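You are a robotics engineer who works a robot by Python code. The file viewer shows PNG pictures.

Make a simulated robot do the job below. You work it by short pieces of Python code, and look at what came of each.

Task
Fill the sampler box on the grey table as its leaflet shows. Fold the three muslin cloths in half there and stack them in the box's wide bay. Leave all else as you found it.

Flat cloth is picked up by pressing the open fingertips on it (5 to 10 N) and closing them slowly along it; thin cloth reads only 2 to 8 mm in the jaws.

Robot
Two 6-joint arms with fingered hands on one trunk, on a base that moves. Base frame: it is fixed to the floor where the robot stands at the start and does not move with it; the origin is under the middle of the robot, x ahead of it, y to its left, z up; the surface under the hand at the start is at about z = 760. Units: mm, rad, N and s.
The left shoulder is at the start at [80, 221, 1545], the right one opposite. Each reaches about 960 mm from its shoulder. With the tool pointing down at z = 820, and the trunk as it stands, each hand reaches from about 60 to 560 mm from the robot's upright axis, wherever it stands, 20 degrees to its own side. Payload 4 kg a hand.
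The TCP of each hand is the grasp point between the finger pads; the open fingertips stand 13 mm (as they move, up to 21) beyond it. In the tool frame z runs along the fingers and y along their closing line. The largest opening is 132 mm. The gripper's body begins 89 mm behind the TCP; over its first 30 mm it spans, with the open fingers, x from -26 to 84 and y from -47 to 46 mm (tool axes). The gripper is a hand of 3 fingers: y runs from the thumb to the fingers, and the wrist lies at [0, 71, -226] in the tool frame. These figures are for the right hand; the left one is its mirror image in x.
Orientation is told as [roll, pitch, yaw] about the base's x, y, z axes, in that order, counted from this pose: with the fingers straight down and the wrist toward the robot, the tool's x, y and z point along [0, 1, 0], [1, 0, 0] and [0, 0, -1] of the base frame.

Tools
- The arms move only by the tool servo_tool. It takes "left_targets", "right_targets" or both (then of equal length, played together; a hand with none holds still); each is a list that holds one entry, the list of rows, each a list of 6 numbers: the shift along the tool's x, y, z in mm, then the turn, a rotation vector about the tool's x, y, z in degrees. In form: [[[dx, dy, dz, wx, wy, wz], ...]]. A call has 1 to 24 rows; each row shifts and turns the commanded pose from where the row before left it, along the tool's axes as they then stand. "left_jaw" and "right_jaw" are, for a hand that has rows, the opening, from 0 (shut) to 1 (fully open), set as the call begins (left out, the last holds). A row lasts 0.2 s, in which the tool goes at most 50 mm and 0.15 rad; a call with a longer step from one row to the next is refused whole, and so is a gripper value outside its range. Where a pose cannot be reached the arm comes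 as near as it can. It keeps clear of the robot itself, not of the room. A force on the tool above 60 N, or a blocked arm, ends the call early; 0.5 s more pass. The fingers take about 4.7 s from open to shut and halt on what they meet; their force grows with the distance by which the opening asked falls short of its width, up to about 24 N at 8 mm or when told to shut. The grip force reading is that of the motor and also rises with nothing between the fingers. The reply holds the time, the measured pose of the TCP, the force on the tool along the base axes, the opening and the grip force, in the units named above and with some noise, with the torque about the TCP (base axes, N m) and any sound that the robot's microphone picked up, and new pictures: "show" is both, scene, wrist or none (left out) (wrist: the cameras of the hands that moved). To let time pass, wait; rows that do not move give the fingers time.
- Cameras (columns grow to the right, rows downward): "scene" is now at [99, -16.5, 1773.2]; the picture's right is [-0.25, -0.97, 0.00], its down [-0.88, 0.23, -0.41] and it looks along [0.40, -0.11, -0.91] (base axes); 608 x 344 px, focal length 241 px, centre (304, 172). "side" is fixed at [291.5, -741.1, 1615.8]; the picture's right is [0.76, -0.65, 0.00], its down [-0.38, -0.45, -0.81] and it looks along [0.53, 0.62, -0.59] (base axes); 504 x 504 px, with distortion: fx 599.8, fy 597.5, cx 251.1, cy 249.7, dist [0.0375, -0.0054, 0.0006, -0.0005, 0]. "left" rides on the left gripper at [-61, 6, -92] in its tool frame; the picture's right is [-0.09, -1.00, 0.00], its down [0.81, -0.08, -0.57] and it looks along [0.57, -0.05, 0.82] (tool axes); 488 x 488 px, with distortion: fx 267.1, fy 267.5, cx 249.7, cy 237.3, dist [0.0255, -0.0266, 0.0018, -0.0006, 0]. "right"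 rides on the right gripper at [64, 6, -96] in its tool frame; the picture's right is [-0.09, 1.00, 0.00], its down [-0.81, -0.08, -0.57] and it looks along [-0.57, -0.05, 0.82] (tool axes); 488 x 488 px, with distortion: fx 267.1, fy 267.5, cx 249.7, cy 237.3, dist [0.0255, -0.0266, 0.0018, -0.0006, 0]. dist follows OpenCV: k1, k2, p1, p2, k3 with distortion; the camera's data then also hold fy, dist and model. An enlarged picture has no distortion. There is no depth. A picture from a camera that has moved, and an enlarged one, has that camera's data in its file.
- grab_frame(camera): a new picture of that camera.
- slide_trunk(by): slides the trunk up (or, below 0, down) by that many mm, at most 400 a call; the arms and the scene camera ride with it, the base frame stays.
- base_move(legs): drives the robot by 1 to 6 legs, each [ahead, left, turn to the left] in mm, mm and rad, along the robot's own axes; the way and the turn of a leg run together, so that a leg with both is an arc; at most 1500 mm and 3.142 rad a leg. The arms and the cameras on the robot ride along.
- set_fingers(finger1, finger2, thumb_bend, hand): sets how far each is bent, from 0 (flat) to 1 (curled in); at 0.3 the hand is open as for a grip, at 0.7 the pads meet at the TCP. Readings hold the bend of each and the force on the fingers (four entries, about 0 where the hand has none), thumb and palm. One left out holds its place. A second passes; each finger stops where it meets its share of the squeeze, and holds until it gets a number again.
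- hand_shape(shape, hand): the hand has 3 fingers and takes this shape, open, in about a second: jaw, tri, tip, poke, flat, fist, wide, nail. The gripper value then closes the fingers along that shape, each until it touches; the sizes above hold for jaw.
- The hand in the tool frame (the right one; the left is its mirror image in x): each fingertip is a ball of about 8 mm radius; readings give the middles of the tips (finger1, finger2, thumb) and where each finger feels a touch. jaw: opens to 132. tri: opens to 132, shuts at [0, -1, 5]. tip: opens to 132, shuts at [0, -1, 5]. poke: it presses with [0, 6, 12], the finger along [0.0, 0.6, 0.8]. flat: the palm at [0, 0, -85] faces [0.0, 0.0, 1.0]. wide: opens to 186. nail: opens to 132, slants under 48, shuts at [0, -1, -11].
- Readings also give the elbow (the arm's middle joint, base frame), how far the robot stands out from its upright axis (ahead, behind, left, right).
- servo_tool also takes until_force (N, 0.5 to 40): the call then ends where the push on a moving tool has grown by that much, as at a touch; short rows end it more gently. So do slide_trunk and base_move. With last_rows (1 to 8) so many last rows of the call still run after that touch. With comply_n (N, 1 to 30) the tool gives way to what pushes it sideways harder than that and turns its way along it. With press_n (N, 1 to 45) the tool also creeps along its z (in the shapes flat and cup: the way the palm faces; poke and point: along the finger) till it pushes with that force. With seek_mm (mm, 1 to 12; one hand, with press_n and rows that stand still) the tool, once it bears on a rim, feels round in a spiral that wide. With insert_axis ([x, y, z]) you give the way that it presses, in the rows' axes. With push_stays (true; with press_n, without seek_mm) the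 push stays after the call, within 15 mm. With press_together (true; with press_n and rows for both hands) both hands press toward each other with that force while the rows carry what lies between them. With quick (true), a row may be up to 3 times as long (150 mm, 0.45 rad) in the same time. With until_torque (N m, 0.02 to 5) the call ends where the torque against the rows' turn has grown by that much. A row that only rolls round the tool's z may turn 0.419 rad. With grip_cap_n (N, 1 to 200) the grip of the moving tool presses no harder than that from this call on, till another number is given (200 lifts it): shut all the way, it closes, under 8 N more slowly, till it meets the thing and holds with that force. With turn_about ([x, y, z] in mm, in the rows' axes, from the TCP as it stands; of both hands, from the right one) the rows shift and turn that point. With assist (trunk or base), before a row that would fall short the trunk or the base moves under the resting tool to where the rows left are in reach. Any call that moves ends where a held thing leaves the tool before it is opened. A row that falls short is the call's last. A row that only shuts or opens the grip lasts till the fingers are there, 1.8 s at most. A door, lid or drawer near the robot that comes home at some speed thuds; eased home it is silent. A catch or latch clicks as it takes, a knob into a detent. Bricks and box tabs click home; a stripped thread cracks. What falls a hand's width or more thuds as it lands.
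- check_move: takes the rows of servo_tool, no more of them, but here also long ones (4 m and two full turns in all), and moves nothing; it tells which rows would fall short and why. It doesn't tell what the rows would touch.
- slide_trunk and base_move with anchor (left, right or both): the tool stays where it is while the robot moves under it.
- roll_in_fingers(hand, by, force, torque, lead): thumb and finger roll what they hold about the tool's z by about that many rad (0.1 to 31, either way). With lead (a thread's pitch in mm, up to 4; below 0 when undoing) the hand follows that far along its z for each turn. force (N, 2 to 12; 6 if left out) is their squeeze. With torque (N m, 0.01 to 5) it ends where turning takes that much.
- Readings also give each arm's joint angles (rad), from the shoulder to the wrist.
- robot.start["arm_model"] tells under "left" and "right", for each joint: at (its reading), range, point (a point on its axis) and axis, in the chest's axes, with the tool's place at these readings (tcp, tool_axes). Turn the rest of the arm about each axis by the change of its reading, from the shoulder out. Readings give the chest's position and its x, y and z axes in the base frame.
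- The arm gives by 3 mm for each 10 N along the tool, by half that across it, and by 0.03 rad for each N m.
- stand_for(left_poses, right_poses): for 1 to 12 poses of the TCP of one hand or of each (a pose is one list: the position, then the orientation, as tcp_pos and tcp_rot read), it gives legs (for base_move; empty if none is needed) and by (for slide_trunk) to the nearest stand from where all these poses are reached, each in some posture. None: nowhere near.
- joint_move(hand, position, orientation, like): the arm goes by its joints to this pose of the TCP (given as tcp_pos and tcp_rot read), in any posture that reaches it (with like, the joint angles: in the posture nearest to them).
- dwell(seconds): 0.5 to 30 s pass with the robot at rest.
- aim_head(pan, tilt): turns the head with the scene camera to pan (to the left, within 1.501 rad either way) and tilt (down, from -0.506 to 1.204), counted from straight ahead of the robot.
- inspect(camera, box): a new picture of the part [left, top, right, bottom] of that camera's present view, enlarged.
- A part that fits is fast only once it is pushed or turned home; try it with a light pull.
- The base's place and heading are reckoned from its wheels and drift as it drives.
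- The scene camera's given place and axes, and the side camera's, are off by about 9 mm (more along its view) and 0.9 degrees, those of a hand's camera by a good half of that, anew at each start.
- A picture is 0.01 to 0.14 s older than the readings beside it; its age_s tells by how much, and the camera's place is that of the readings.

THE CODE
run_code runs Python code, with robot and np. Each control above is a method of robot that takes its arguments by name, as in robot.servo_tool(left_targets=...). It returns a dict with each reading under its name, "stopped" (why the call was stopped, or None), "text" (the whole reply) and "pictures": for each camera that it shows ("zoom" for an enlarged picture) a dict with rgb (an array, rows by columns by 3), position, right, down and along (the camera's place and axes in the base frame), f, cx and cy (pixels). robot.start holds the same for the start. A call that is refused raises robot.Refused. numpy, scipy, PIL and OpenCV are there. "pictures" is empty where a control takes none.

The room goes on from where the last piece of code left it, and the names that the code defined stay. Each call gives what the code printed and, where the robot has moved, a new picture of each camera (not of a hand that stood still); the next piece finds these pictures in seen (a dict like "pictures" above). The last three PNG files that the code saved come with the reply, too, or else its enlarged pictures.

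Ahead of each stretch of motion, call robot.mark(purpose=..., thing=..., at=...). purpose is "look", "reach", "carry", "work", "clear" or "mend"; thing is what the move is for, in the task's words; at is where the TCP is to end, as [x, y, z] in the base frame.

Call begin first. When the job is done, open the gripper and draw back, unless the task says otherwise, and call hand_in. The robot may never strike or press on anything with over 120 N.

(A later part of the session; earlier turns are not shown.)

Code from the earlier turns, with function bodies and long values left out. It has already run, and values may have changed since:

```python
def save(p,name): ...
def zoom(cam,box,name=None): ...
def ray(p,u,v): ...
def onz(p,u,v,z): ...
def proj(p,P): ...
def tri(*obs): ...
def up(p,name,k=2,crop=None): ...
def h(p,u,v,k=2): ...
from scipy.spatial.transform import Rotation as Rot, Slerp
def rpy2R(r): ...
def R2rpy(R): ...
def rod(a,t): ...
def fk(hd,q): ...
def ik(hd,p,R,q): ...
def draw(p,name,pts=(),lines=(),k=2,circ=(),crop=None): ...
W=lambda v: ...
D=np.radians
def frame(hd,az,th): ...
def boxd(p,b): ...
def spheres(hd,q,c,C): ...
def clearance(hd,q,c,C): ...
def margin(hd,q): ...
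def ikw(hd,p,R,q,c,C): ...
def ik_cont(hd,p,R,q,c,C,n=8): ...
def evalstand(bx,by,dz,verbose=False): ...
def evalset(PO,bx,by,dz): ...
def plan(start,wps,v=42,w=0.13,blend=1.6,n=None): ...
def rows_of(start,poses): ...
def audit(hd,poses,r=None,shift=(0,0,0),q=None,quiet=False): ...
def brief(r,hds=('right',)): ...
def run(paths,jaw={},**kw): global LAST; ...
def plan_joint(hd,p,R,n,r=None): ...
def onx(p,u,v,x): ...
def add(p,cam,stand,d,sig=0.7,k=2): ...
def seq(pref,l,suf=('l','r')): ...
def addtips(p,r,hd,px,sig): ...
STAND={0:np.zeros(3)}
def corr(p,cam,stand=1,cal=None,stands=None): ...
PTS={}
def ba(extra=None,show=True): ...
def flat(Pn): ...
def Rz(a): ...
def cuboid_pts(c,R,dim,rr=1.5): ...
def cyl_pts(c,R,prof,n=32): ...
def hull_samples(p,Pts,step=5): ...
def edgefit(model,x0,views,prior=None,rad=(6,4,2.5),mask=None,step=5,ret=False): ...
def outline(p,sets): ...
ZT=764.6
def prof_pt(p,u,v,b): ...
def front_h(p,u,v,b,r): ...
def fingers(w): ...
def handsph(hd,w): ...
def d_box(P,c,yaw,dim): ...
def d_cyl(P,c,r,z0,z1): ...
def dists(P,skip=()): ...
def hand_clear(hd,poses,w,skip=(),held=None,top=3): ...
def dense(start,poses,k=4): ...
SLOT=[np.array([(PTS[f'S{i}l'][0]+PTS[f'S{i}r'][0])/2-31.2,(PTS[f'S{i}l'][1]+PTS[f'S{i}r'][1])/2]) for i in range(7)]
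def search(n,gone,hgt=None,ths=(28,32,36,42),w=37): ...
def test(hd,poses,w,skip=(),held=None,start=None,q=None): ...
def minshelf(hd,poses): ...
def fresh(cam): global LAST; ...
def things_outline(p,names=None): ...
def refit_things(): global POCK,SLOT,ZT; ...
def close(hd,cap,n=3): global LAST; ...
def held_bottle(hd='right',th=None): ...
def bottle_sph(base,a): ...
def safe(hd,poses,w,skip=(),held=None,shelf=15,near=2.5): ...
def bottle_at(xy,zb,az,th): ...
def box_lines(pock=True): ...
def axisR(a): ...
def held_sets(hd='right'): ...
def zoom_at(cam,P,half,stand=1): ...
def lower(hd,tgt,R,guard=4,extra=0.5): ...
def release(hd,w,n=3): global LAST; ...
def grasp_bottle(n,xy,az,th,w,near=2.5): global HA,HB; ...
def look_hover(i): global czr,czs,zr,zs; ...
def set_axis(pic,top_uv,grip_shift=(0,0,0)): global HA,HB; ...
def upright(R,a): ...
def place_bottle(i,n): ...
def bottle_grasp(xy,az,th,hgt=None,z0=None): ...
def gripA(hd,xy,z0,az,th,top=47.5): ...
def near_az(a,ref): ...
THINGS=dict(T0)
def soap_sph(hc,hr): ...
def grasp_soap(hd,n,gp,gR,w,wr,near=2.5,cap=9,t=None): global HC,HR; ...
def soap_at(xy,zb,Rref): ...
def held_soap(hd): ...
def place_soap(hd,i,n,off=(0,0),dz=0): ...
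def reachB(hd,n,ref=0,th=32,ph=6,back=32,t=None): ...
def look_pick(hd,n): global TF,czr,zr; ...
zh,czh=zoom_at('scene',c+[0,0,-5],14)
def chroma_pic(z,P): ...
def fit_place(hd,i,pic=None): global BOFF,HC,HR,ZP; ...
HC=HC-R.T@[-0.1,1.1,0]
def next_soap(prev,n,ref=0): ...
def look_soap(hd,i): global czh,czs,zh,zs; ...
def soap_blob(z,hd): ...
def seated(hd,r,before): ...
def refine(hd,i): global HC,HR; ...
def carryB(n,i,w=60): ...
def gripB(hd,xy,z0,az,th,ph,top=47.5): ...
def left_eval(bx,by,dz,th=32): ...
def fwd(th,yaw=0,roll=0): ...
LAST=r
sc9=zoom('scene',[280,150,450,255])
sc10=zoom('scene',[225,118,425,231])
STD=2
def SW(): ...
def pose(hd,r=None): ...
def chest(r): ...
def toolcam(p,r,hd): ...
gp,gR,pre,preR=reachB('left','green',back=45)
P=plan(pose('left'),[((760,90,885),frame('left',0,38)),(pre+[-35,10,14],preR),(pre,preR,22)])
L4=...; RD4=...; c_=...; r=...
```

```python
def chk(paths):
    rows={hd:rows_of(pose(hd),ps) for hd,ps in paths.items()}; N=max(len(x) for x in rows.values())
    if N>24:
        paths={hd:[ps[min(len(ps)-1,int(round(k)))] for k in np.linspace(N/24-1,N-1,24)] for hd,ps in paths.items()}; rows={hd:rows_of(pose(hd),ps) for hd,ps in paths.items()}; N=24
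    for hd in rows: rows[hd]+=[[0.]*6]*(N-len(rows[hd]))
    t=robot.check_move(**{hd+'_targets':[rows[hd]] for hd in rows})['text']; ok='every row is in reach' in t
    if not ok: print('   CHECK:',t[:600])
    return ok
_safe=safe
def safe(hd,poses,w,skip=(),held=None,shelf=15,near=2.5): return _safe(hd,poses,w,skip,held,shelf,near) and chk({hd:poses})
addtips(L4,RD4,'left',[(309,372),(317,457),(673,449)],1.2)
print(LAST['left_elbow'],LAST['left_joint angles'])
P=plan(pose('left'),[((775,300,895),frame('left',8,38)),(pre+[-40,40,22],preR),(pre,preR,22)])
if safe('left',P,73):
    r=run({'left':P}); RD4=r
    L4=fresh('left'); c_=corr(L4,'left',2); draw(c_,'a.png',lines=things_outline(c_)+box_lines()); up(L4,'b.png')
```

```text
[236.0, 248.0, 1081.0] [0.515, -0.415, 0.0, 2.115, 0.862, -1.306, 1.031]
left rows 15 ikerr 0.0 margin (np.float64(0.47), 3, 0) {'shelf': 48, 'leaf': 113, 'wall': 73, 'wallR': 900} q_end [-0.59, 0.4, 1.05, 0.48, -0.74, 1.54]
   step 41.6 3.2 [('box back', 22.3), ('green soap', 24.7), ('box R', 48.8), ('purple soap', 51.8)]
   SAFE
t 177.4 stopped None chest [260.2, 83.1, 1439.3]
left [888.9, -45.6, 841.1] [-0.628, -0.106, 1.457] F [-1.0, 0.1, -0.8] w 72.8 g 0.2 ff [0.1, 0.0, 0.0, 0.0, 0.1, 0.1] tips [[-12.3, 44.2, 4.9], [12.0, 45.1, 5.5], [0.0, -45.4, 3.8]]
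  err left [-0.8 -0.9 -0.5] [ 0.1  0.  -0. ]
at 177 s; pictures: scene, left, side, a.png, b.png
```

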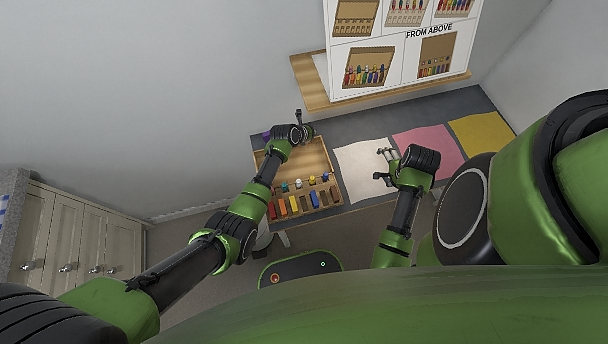

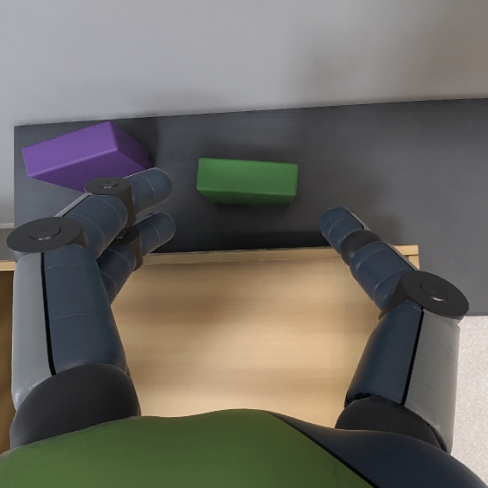

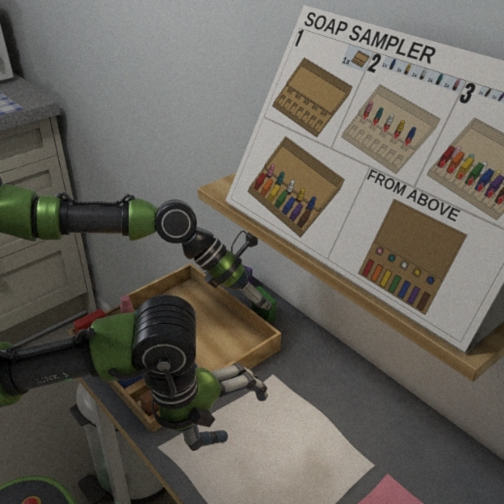

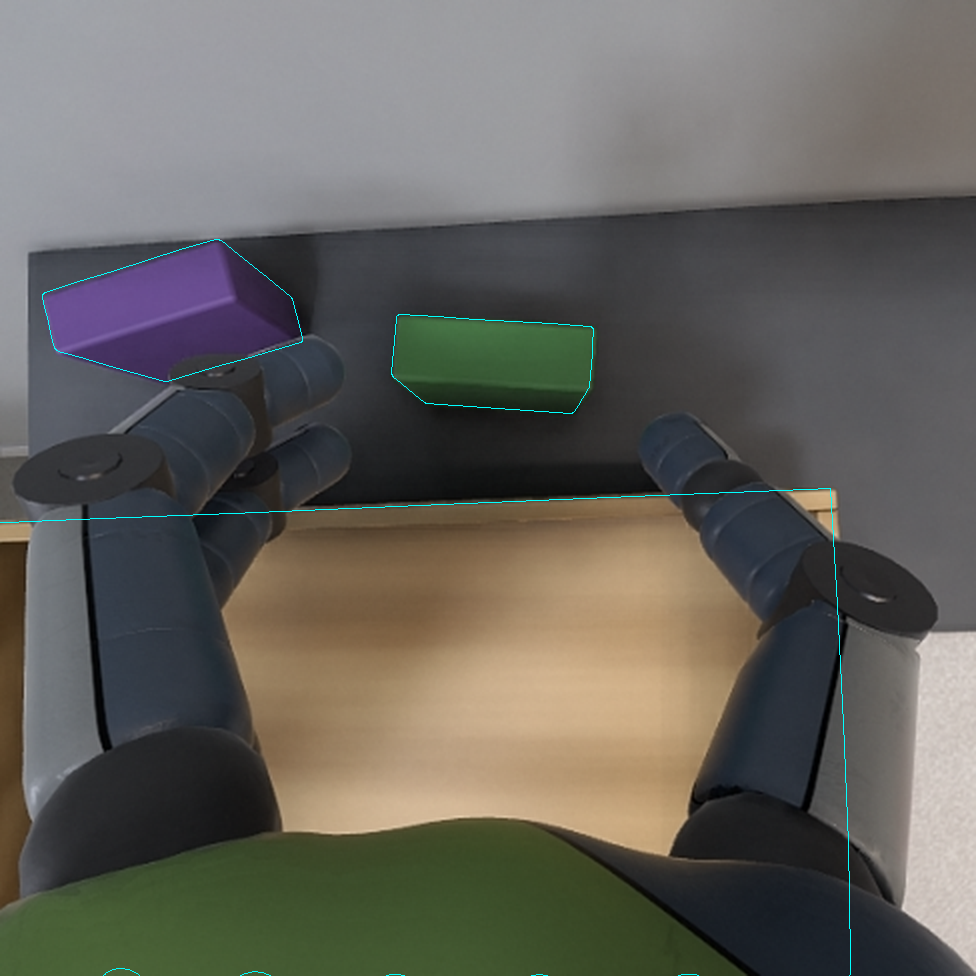

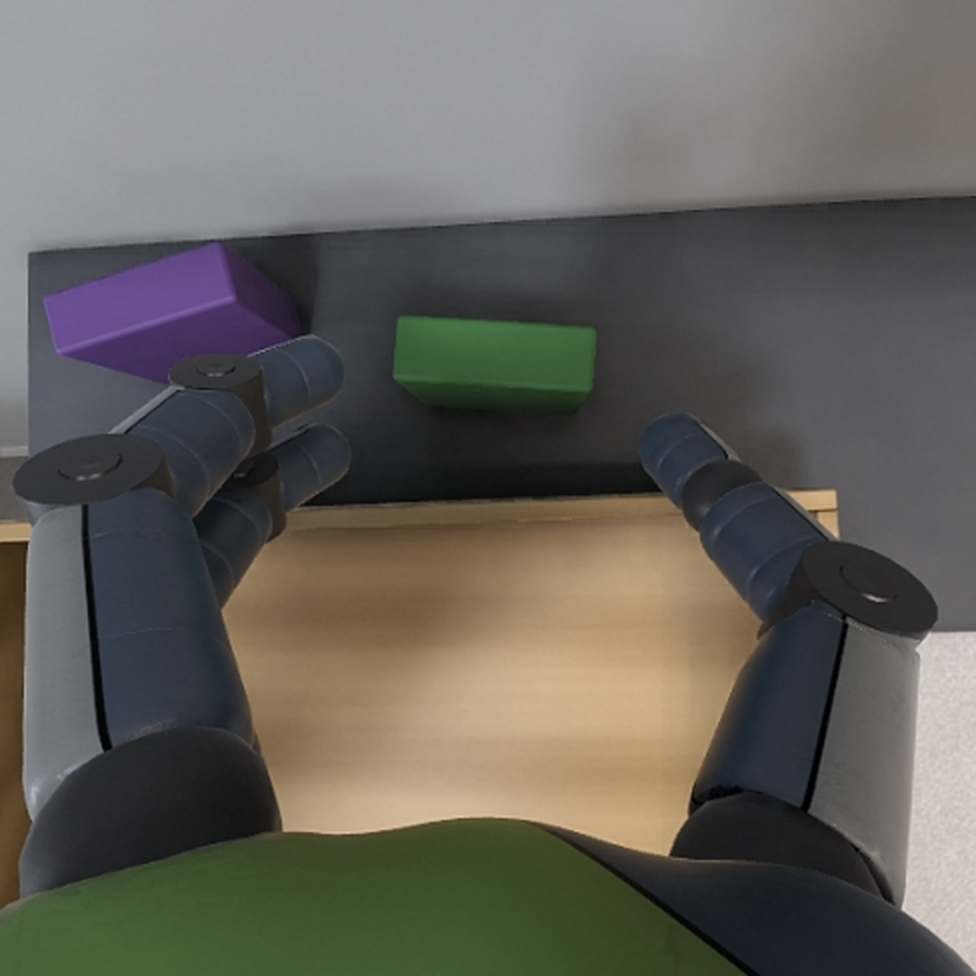

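```python
add(L4,'left',2,{'FRt':(836,490),'tFL':(28,253)},0.7); ba(flat); refit_things(); ZF=ZT+6
look_pick('left','green')
def carryL(n,i):
    p,R=pose('left'); hov=soap_at(SLOT[i],ZT+36,frame('left',-90,32)); w_=Rot.from_matrix(hov[1]@R.T).as_rotvec(); Rt=lambda t:Rot.from_rotvec(t*w_).as_matrix()@R
    tilt=lambda a:Rot.from_rotvec([0,-D(a),0]).as_matrix()
    P=plan((p,R),[(p+[-2,0,30],tilt(2)@R,16),(p+[-10,2,60],tilt(6)@R,20),((790,(p[1]+SLOT[i][1])/2+15,884),tilt(4)@Rt(0.2),36),((668,SLOT[i][1]+5,890),Rt(0.68),36),(hov[0]+[2,0,32],Rt(0.94)),(hov[0]+[0,0,16],Rt(1)),(hov[0],hov[1],18)],w=0.14)
    if safe('left',P,60,[n+' soap','table'],soap_sph(HC,HR)):
        robot.mark(purpose='carry',thing=n+' soap',at=(hov[0]-[0,0,30]).round().tolist())
        r=run({'left':P}); look_soap('left',i); refine('left',i); draw(ZP,'a.png',lines=outline(ZP,held_soap('left'))+[np.array(l)+np.r_[BOFF,0] for l in box_lines()])
TCL=np.array([0.3,-0.3,4.6])
gp,gR,_,_=reachB('left','green',t=TF); THINGS['green soap']=TF
grasp_soap('left','green',gp,gR,72.8,(52,63),t=TF,near=2)
carryL('green',3)
```

```text
side [ -1.3  -3.1  -5.4 -10.9   0.1   2.7] +- [2.4 2.6 1.2 2.2 2.  1.4]
scene [-2.5  3.8  3.9  1.9  1.9  8.4] +- [1.7 1.7 0.9 1.5 1.6 1. ]
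right [-4.   4.6 -1.7  3.  -6.7 -4.6] +- [0.4 0.4 0.6 1.3 1.5 1.2]
left [ -0.2   3.7 -16.7  -1.3   0.4  -3.5] +- [0.5 0.6 0.7 2.8 2.2 1.8]
{0: array([ 2.9,  1.1, -0.5]), 2: array([-1.9, -1.4, -0.9])} rms 0.5
[(('tip', 'right', 0), np.float64(3.5)), (('tNL', 'scene', 0), np.float64(-2.9)), (('NLt', 'scene', 1), np.float64(2.0)), (('NRt', 'right', 1), np.float64(-1.8)), (('tip', 'right', 0), np.float64(-1.6)), (('tip', 'right', 0), np.float64(-1.6)), (('wNL', 'right', 0), np.float64(1.4)), (('HLo', 'scene', 1), np.float64(1.2))]
green [917.  -46.7 -96.6  59.6  19.6  57.4  -5.8] 105 0.19
purple [939.9  61.7 -76.6  59.6  19.2  52.7  -0.9] 115 0.15
ZT 761.2282419558483 insert 784.0374729750789 {'pink': array([ 923.6, -506.9]), 'teal': array([ 850. , -379.5]), 'white': array([ 860.7, -186.7]), 'yellow': array([ 942.6, -210.9]), 'blue': array([ 938.3, -272.5])} [array([684.4, 108.2]), array([684.5,  54.3]), array([684.6,   0.3]), array([684.9, -53.6]), array([ 685. , -107.8])]
fit [916.6 -46.8 -96.6] shift [-0.3 -0.1  0. ] 81 0.27
left rows 6 ikerr 0.0 margin (np.float64(0.62), 3, 5) {'shelf': 50, 'leaf': 113, 'wall': 38, 'wallR': 899} q_end [-0.55, 0.58, 0.66, 0.63, -0.63, 1.37]
   step 11.4 1.0 [('green soap', 5.4), ('box back', 14.7), ('purple soap', 24.7), ('table', 24.9)]
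   SAFE
t 179.4 stopped None chest [260.6, 82.8, 1439.3]
left [917.1, -44.6, 802.6] [-0.562, -0.108, 1.457] F [-0.9, -0.3, -0.3] w 72.8 g 0.0 ff [0.0, 0.0, 0.0, 0.1, 0.0, 0.0] tips [[-12.3, 44.2, 4.9], [12.0, 45.1, 5.5], [0.0, -45.4, 3.8]]
  err left [ 0.7 -0.2  0.1] [ 0.2 -0.2 -0. ]
t 181.0 stopped None chest [260.7, 82.8, 1439.2]
left [917.1, -44.6, 802.5] [-0.562, -0.108, 1.457] F [-0.9, -0.4, -0.7] w 55.5 g 9.0 ff [4.3, 4.0, 0.0, 0.0, 8.7, 0.0] tips [[-12.0, 36.8, 5.0], [12.2, 36.6, 5.1], [-0.3, -36.4, 3.6]]
  > left_touch: [[-10.5, 31.2, 4.6], [10.6, 30.0, 5.5], [0.6, -29.4, 4.0]]
HC [ 7.  -1.4 13.8]
left rows 18 ikerr 0.0 margin (np.float64(0.1), 5, 15) {'shelf': 40, 'leaf': 106, 'wall': 39, 'wallR': 899} q_end [-0.51, -0.02, 1.62, 0.73, -1.9, 0.41]
   step 35.3 7.9 [('white bottle', 7.1), ('box low', 7.1), ('box back', 16.2), ('yellow soap', 18.2)]
   SAFE
t 185.1 stopped None chest [259.6, 83.5, 1439.3]
left [611.6, 4.4, 840.9] [-0.564, -0.106, 0.002] F [0.6, -0.4, 0.6] w 55.3 g 9.1 ff [4.3, 4.1, 0.0, 0.0, 8.6, 0.1] tips [[-12.0, 36.8, 5.0], [12.2, 36.6, 5.1], [-0.3, -36.4, 3.6]]
  > left_touch: [[-10.1, 31.0, 4.4], [11.4, 29.6, 4.8], [0.3, -30.6, 4.9]]
  err left [-0.   0.7  2.4] [-0.1  0.1 -0.1]
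soap shift [ 1.2 -0.8 -0.4] 164 0.76
box offset [1.1 2.4] 74 0.09
soap - slot [-0.  -2.5]
refine [ 0.3 -0.4  0.3  0.2] 159 0.15
at 185 s; pictures: scene, left, side, b.png, c.png, a.png
```

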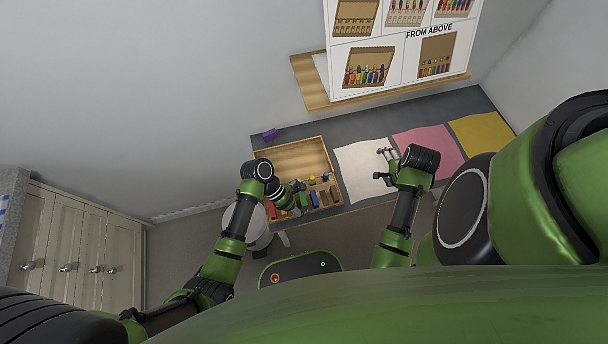

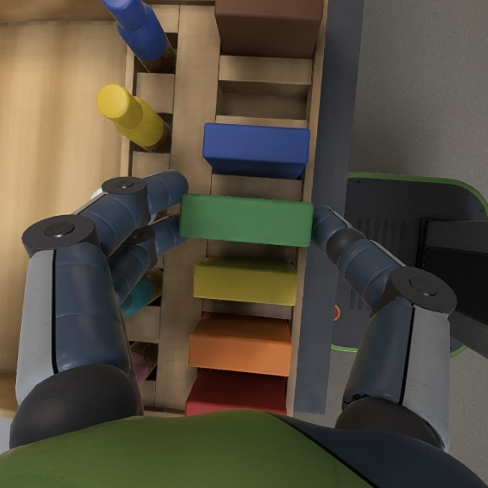

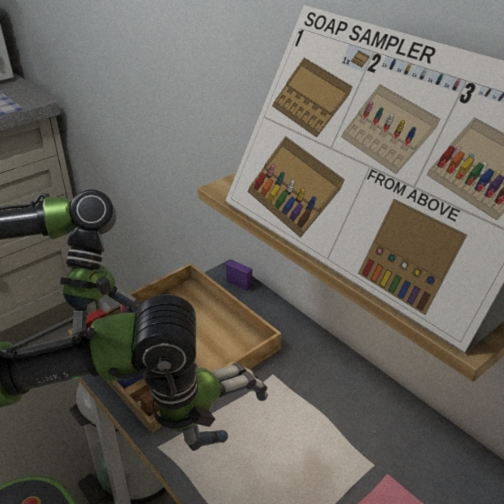

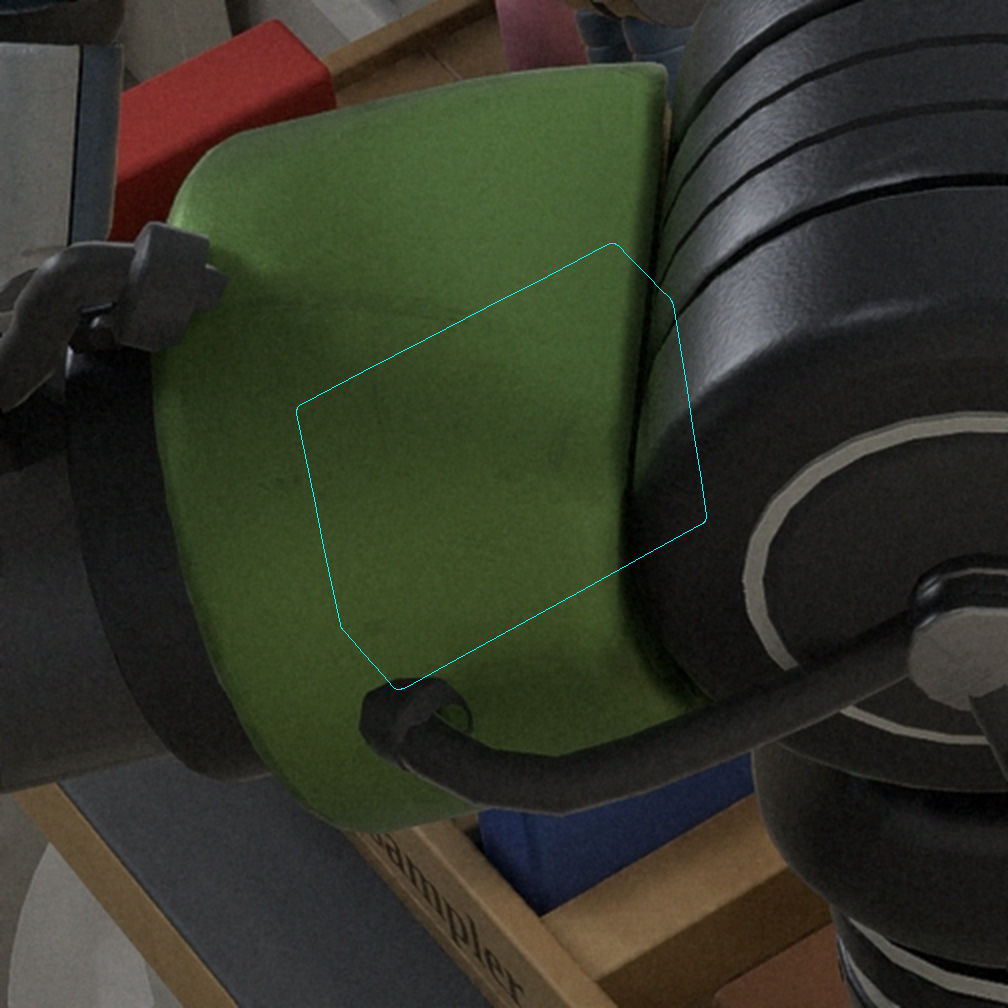

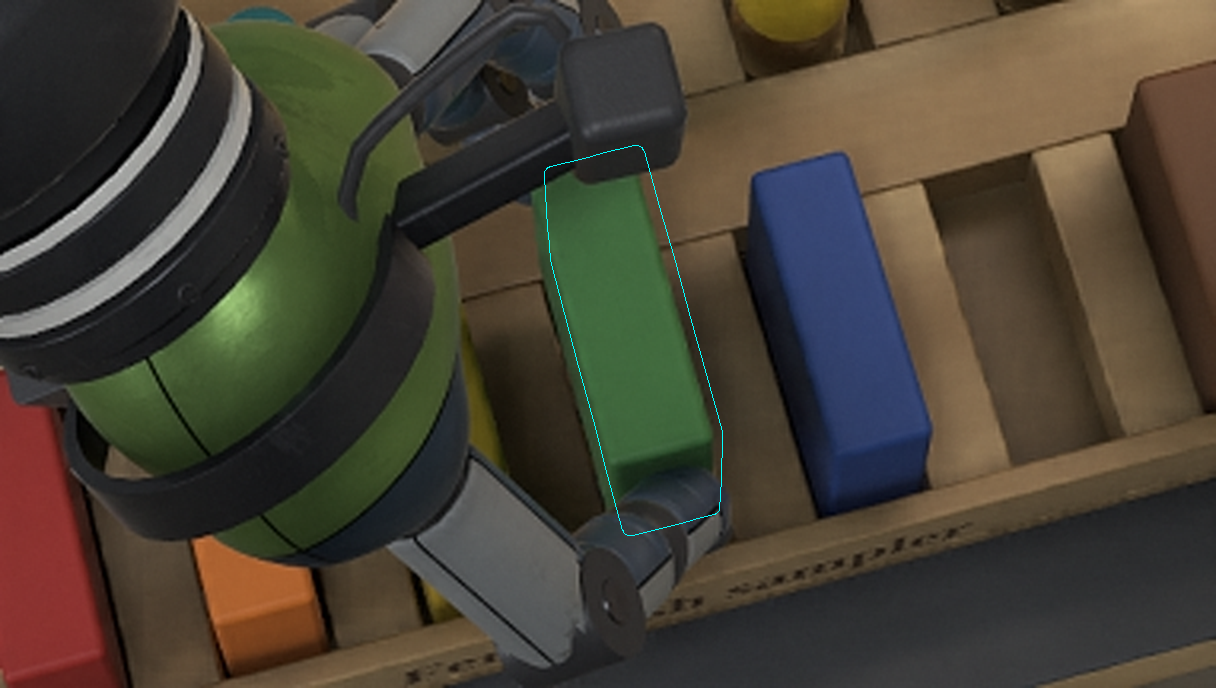

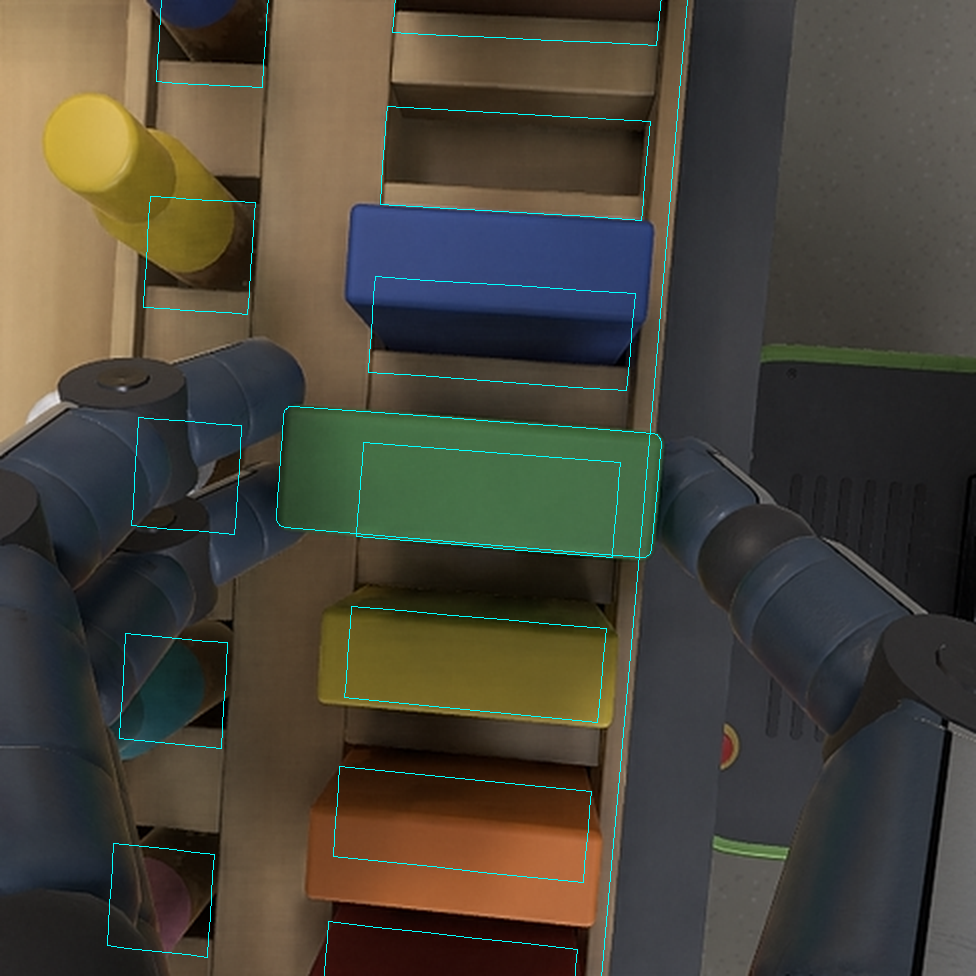

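```python
zi=PTS['P2l'][2]
dd=np.array([onz(ZP,(u+.5)/2-.5,(v+.5)/2-.5,zi)[:2]-PTS[k][:2] for k,(u,v) in {'S5r':(391,83),'S5l':(384,183),'S6l':(396,10),'P3r':(259,177),'P3l':(252,293),'S4l':(371,350),'P4l':(266,66)}.items()]); print(dd.round(2).tolist()); BOFF=np.median(dd,0); print(BOFF)
draw(ZP,'a.png',lines=outline(ZP,held_soap('left'))+[np.array(l)+np.r_[BOFF,0] for l in box_lines()])
# the same from the head camera
p,R=pose('left'); c=p+R@HC
mod=lambda x:[cuboid_pts(c+[x[0],x[1],0],Rot.from_rotvec([D(x[2]),0,0]).as_matrix()@R@HR,(59.5,19.4,51.6))]
x,m,e=edgefit(mod,[0,2.4,0],[czh],prior=[3,3,3],rad=(4,3,2),step=3,mask=lambda vi,u,P3:100<u[1]<235); print(x,m,e, 'centre',c[:2]+x[:2]-SLOT[3],'hand cam',c[:2]-SLOT[3]-BOFF)
draw(czh,'b.png',lines=outline(czh,mod(x))+box_lines())
```

```text
[[0.6, -3.31], [0.57, -2.64], [0.64, -2.96], [0.43, -3.9], [0.55, -2.79], [0.86, -2.97], [0.54, -2.87]]
[ 0.6 -3. ]
[ 0.1  2.6 -0.2] 88 0.19 centre [1.5 2. ] hand cam [0.8 2.4]
at 185 s; pictures: a.png, b.png
```

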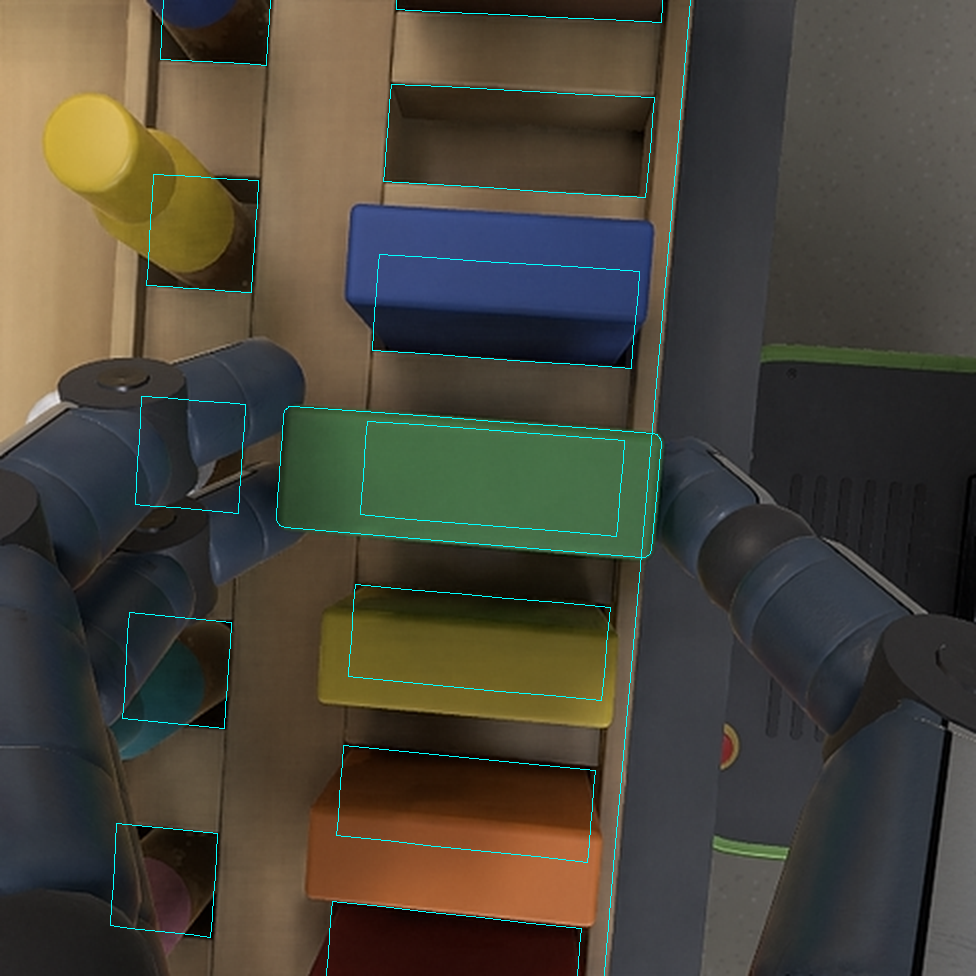

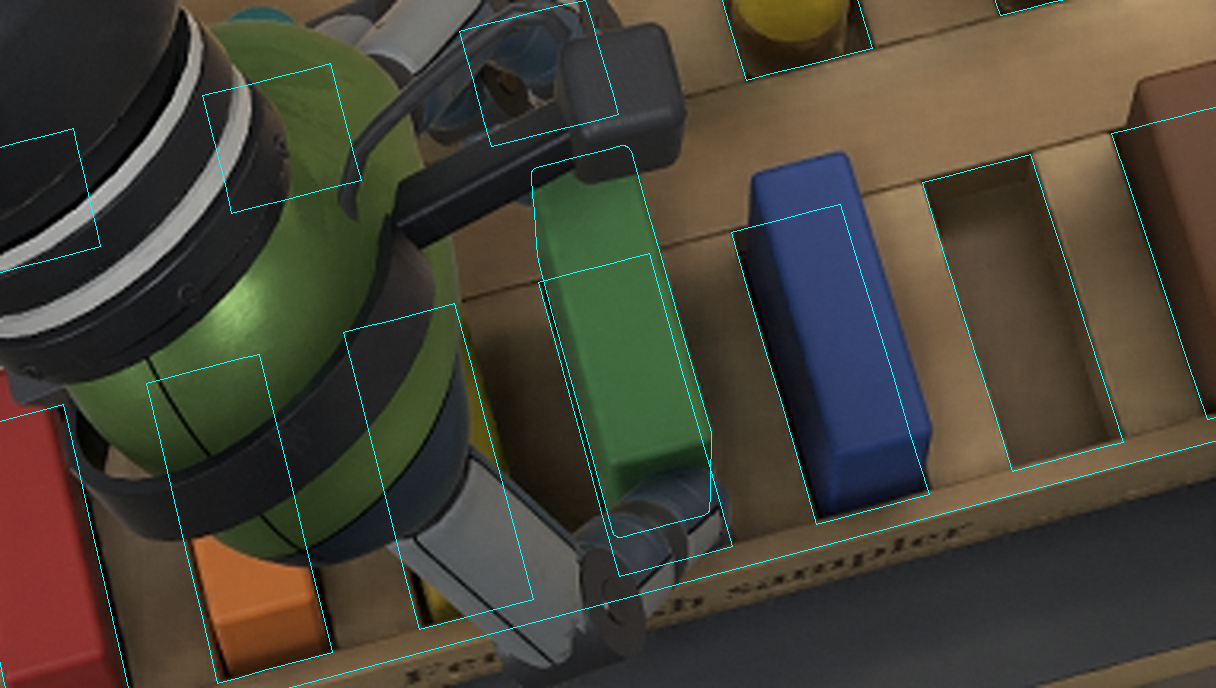

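```python
BOFF=np.array([0.4,-2.9])
before=soap_blob(corr(fresh('left'),'left',2),'left')
r=place_soap('left',3,'green',BOFF)
if seated('left',r,before):
    gp,gR,pre,preR=reachB('left','purple',th=34,back=36)
    p,R=pose('left'); up1=p+[-3,0,38]; w_=Rot.from_matrix(preR@R.T).as_rotvec(); Rt=lambda t:Rot.from_rotvec(t*w_).as_matrix()@R
    P=plan((p,R),[(up1,R,18),((660,22,872),Rt(0.3)),(pre+[-60,-12,22],Rt(0.92)),(pre,preR,22)],w=0.14)
    THINGS['green soap']=('s',*(SLOT[3]+BOFF),ZF,0)
    ok=safe('left',P,69,['box low'],near=2)
    P2=plan((pre,preR),[(gp,gR,13)]); print(hand_clear('left',dense((pre,preR),P2),69)); audit('left',P+P2)
    if ok:
        robot.mark(purpose='clear',thing='green soap',at=up1.round().tolist())
        release('left',69)
        robot.mark(purpose='reach',thing='purple soap',at=gp.round().tolist())
        r=run({'left':P}); look_pick('left','purple')
```

```text
[ -1.   -2.4 -32.4] [('box low', 5.6), ('white bottle', 8.9), ('yellow soap', 10.3)]
t 187.5 stopped None chest [259.3, 83.5, 1439.3]
left [610.3, 2.3, 808.1] [-0.564, -0.106, 0.01] F [1.1, -0.5, 3.0] w 55.3 g 9.2 ff [4.6, 4.1, 0.0, 0.0, 8.6, 0.0] tips [[-12.0, 36.8, 5.0], [12.2, 36.6, 5.1], [-0.3, -36.4, 3.6]]
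  > left_touch: [[-10.1, 30.9, 4.4], [11.4, 30.7, 4.5], [0.0, -29.8, 4.3]]
  err left [-0.3  0.3  0.1] [-0.1  0.1  0.2]
base [610.1  -2.4 766.8] [610.    0.2] 767.2282419558483
seated 766.8 [-0.3 -0.4] 1.013
left rows 19 ikerr 0.0 margin (np.float64(0.13), 5, 2) {'shelf': 94, 'leaf': 161, 'wall': 46, 'wallR': 970} q_end [-0.49, 0.34, 1.1, 0.21, -0.62, 1.9]
   step 24.3 7.8 [('green soap', 1.8), ('white bottle', 8.9), ('yellow soap', 10.5), ('blue soap', 12.4)]
   NOT SAFE
[('purple soap', 3.5), ('wall', 20.7), ('box back', 23.4)]
left rows 24 ikerr 0.0 margin (np.float64(0.13), 5, 2) {'shelf': 94, 'leaf': 161, 'wall': 17, 'wallR': 970} q_end [-0.44, 0.46, 0.85, 0.35, -0.56, 1.77]
at 188 s; pictures: scene, left, side, a.png
```

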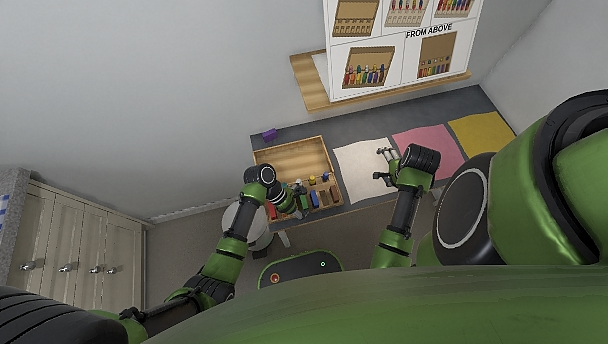

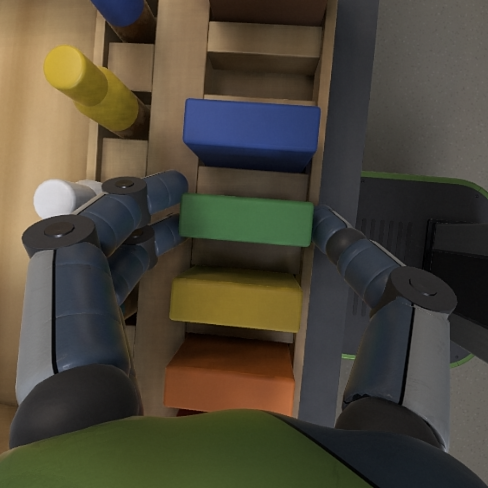

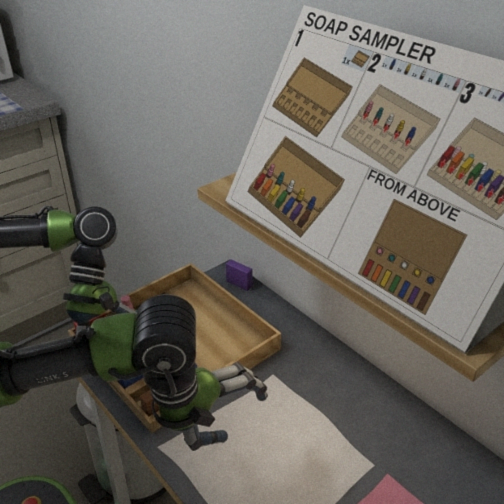

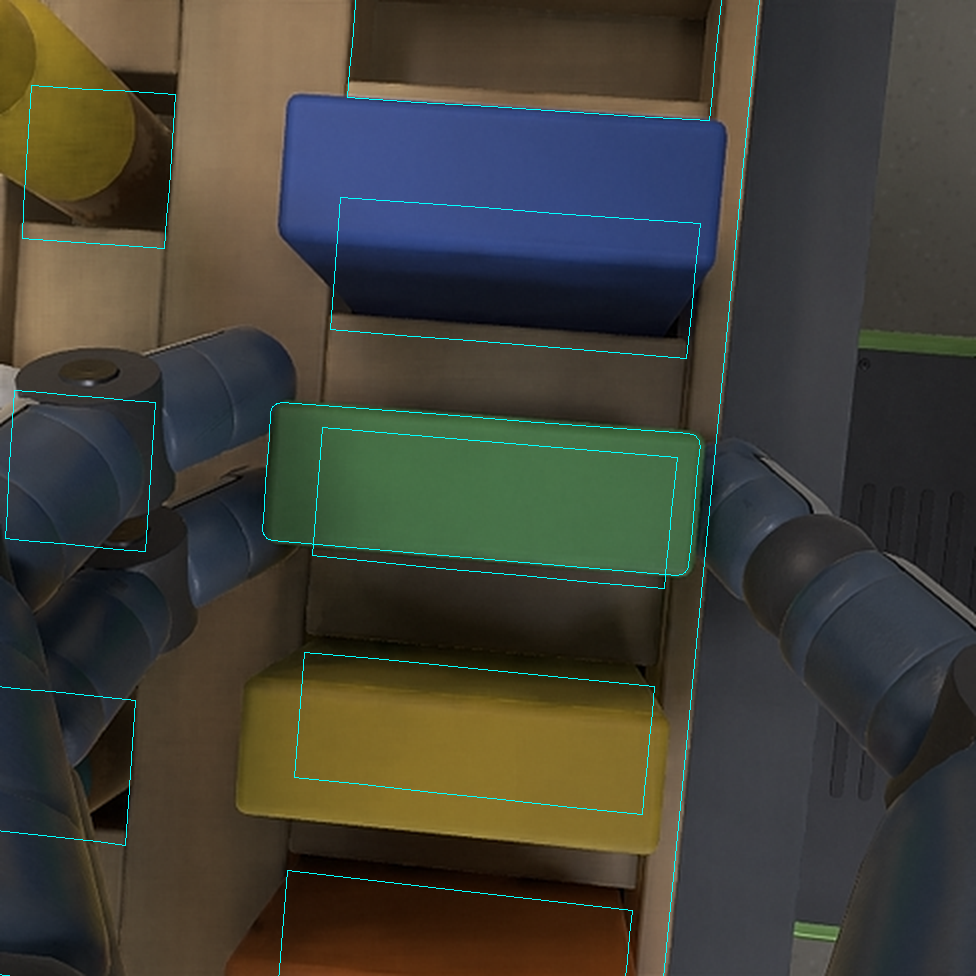

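```python
p,R=pose('left'); up1=p+[-1,0,38]
P=plan((p,R),[(up1,R,18),((660,22,872),Rt(0.3)),(pre+[-60,-12,22],Rt(0.92)),(pre,preR,22)],w=0.14)
if safe('left',P,71,['box low'],near=2):
    robot.mark(purpose='clear',thing='green soap',at=up1.round().tolist())
    release('left',71)
    robot.mark(purpose='reach',thing='purple soap',at=gp.round().tolist())
    r=run({'left':P}); look_pick('left','purple')
```

```text
left rows 19 ikerr 0.0 margin (np.float64(0.13), 5, 2) {'shelf': 94, 'leaf': 161, 'wall': 46, 'wallR': 970} q_end [-0.49, 0.34, 1.1, 0.21, -0.62, 1.9]
   step 24.3 7.8 [('green soap', 3.0), ('white bottle', 8.2), ('yellow soap', 11.1), ('blue soap', 13.1)]
   SAFE
t 189.1 stopped None chest [259.6, 83.5, 1439.3]
left [610.2, 2.3, 807.5] [-0.564, -0.106, 0.01] F [1.1, -0.3, 1.4] w 70.9 g 0.0 ff [0.0, 0.0, 0.1, 0.0, 0.0, 0.0] tips [[-11.5, 44.1, 6.6], [12.4, 43.2, 4.8], [-0.5, -44.4, 4.0]]
t 193.5 stopped None chest [260.3, 83.2, 1439.3]
left [918.4, 54.7, 833.1] [-0.662, -0.112, 1.803] F [-0.6, -0.3, -1.3] w 70.9 g 0.1 ff [0.0, 0.0, 0.0, 0.0, 0.0, 0.0] tips [[-11.5, 44.1, 6.6], [12.4, 43.2, 4.8], [-0.5, -44.4, 4.0]]
  err left [-0.2 -0.6 -0.2] [ 0.4  0.2 -0.2]
fit [938.4  61.8 -76.3] shift [-1.4  0.1  0.3] 103 0.5
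at 193 s; pictures: scene, left, side, a.png
```

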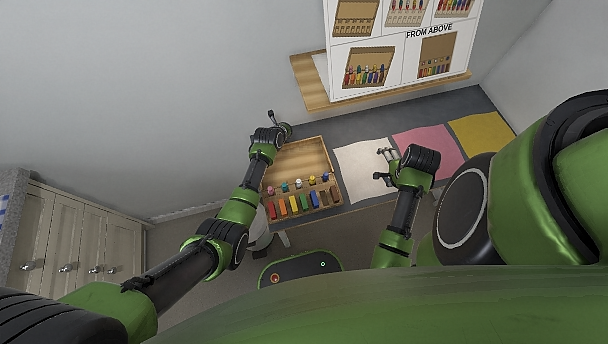

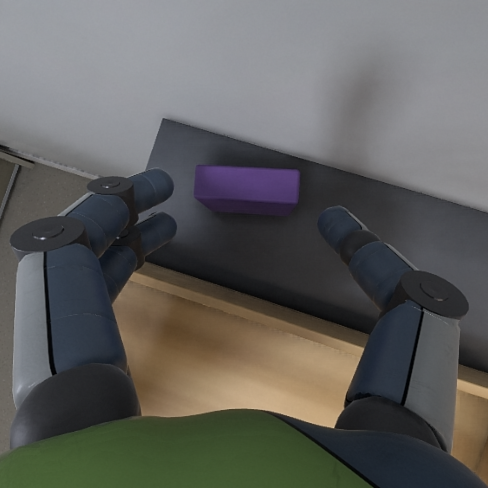

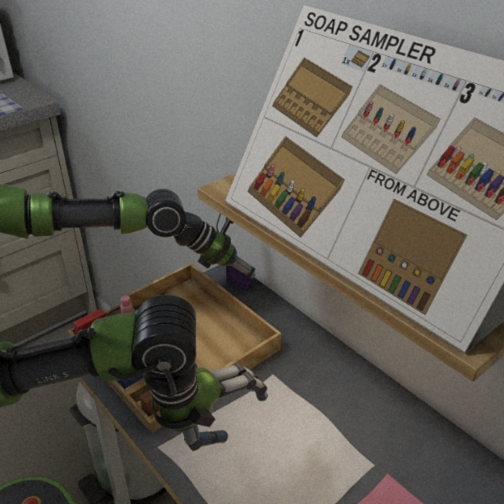

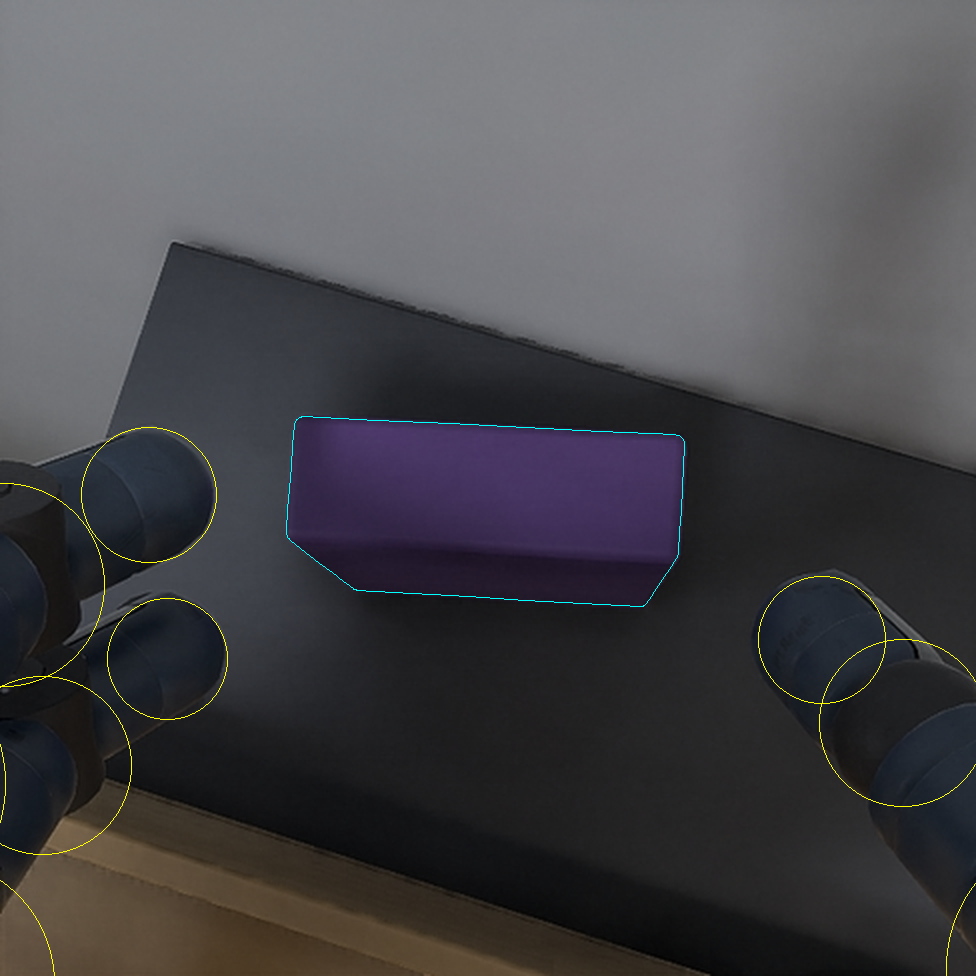

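```python
def look_soap(hd,i):
    global zh,czh,ZP,HC,HR
    p,R=pose(hd); c=p+R@HC; ZP=zoom_at(hd,c+[0,0,-20],170,STD)[1]
    mod=lambda x:[cuboid_pts(c+[x[0],x[1],0],Rz(D(x[2]))@R@HR,(59.5,19.4,51.6))]
    x,m,e=edgefit(mod,[0,0,0],[chroma_pic(ZP,c+[0,0,25])],prior=[3,3,3],rad=(16,8,4),step=3)
    print('soap shift',x,m,e); HC=HC+R.T@[x[0],x[1],0]; HR=R.T@Rz(D(x[2]))@R@HR
    zh,czh=zoom_at('scene',c+[0,0,-10],18,STD); draw(czh,'c.png',lines=outline(czh,held_soap(hd))+box_lines())
gp,gR,_,_=reachB('left','purple',th=34,t=TF); THINGS['purple soap']=TF
grasp_soap('left','purple',gp,gR,70.9,(52,63),t=TF,near=2)
S5=SLOT[5].copy(); SLOT[5]=S5+[-0.3,-2.0]; carryL('purple',5); SLOT[5]=S5
draw(ZP,'a.png',lines=outline(ZP,held_soap('left'))+[np.array(l)+np.r_[BOFF,0] for l in box_lines()])
```

```text
left rows 5 ikerr 0.0 margin (np.float64(0.83), 3, 4) {'shelf': 97, 'leaf': 163, 'wall': 18, 'wallR': 977} q_end [-0.45, 0.45, 0.87, 0.34, -0.56, 1.79]
   step 11.7 1.3 [('purple soap', 4.3), ('wall', 21.6), ('box back', 22.3), ('table', 24.6)]
   SAFE
t 195.1 stopped None chest [260.5, 83.2, 1439.3]
left [938.2, 63.0, 802.4] [-0.593, -0.099, 1.808] F [-1.2, 0.4, -0.6] w 70.9 g 0.2 ff [0.1, 0.0, 0.1, 0.1, 0.1, 0.1] tips [[-11.5, 44.1, 6.6], [12.4, 43.2, 4.8], [-0.5, -44.4, 4.0]]
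  err left [ 0.1 -0.4  0.3] [-0.3 -0.1 -0.2]
t 196.6 stopped None chest [260.6, 83.2, 1439.2]
left [938.2, 62.5, 802.2] [-0.593, -0.099, 1.808] F [-1.0, 0.1, -0.5] w 55.9 g 8.4 ff [4.4, 4.0, 0.0, 0.0, 8.2, 0.0] tips [[-12.4, 36.4, 4.7], [11.9, 36.6, 5.1], [0.2, -36.5, 3.7]]
  > left_touch: [[-12.3, 31.0, 5.3], [11.1, 30.4, 4.8], [0.4, -30.1, 3.8]]
HC [ 6.5 -0.5 14. ]
left rows 21 ikerr 0.0 margin (np.float64(0.23), 5, 19) {'shelf': 81, 'leaf': 131, 'wall': 19, 'wallR': 893} q_end [-0.67, 0.1, 1.47, 0.78, -1.76, 0.5]
   step 35.0 7.8 [('box low', 7.1), ('yellow bottle', 9.9), ('brown soap', 16.7), ('blue bottle', 18.0)]
   SAFE
t 201.2 stopped None chest [259.8, 83.2, 1439.3]
left [611.6, -78.9, 838.1] [-0.597, -0.101, 0.0] F [1.3, -0.3, 0.2] w 55.9 g 8.8 ff [4.4, 3.9, 0.0, 0.1, 8.3, 0.0] tips [[-12.4, 36.4, 4.7], [11.9, 36.6, 5.1], [0.2, -36.5, 3.7]]
  > left_touch: [[-11.4, 30.0, 4.4], [11.5, 29.9, 5.0], [-0.7, -29.7, 4.5]]
  err left [ 0.8 -1.4 -0.1] [-0.2 -0.1 -0. ]
soap shift [ 0.4 -1.5 -0.9] 168 1.19
refine [ 0.3 -0.4  0.3  0.2] 166 0.18
at 201 s; pictures: scene, left, side, c.png, a.png
```

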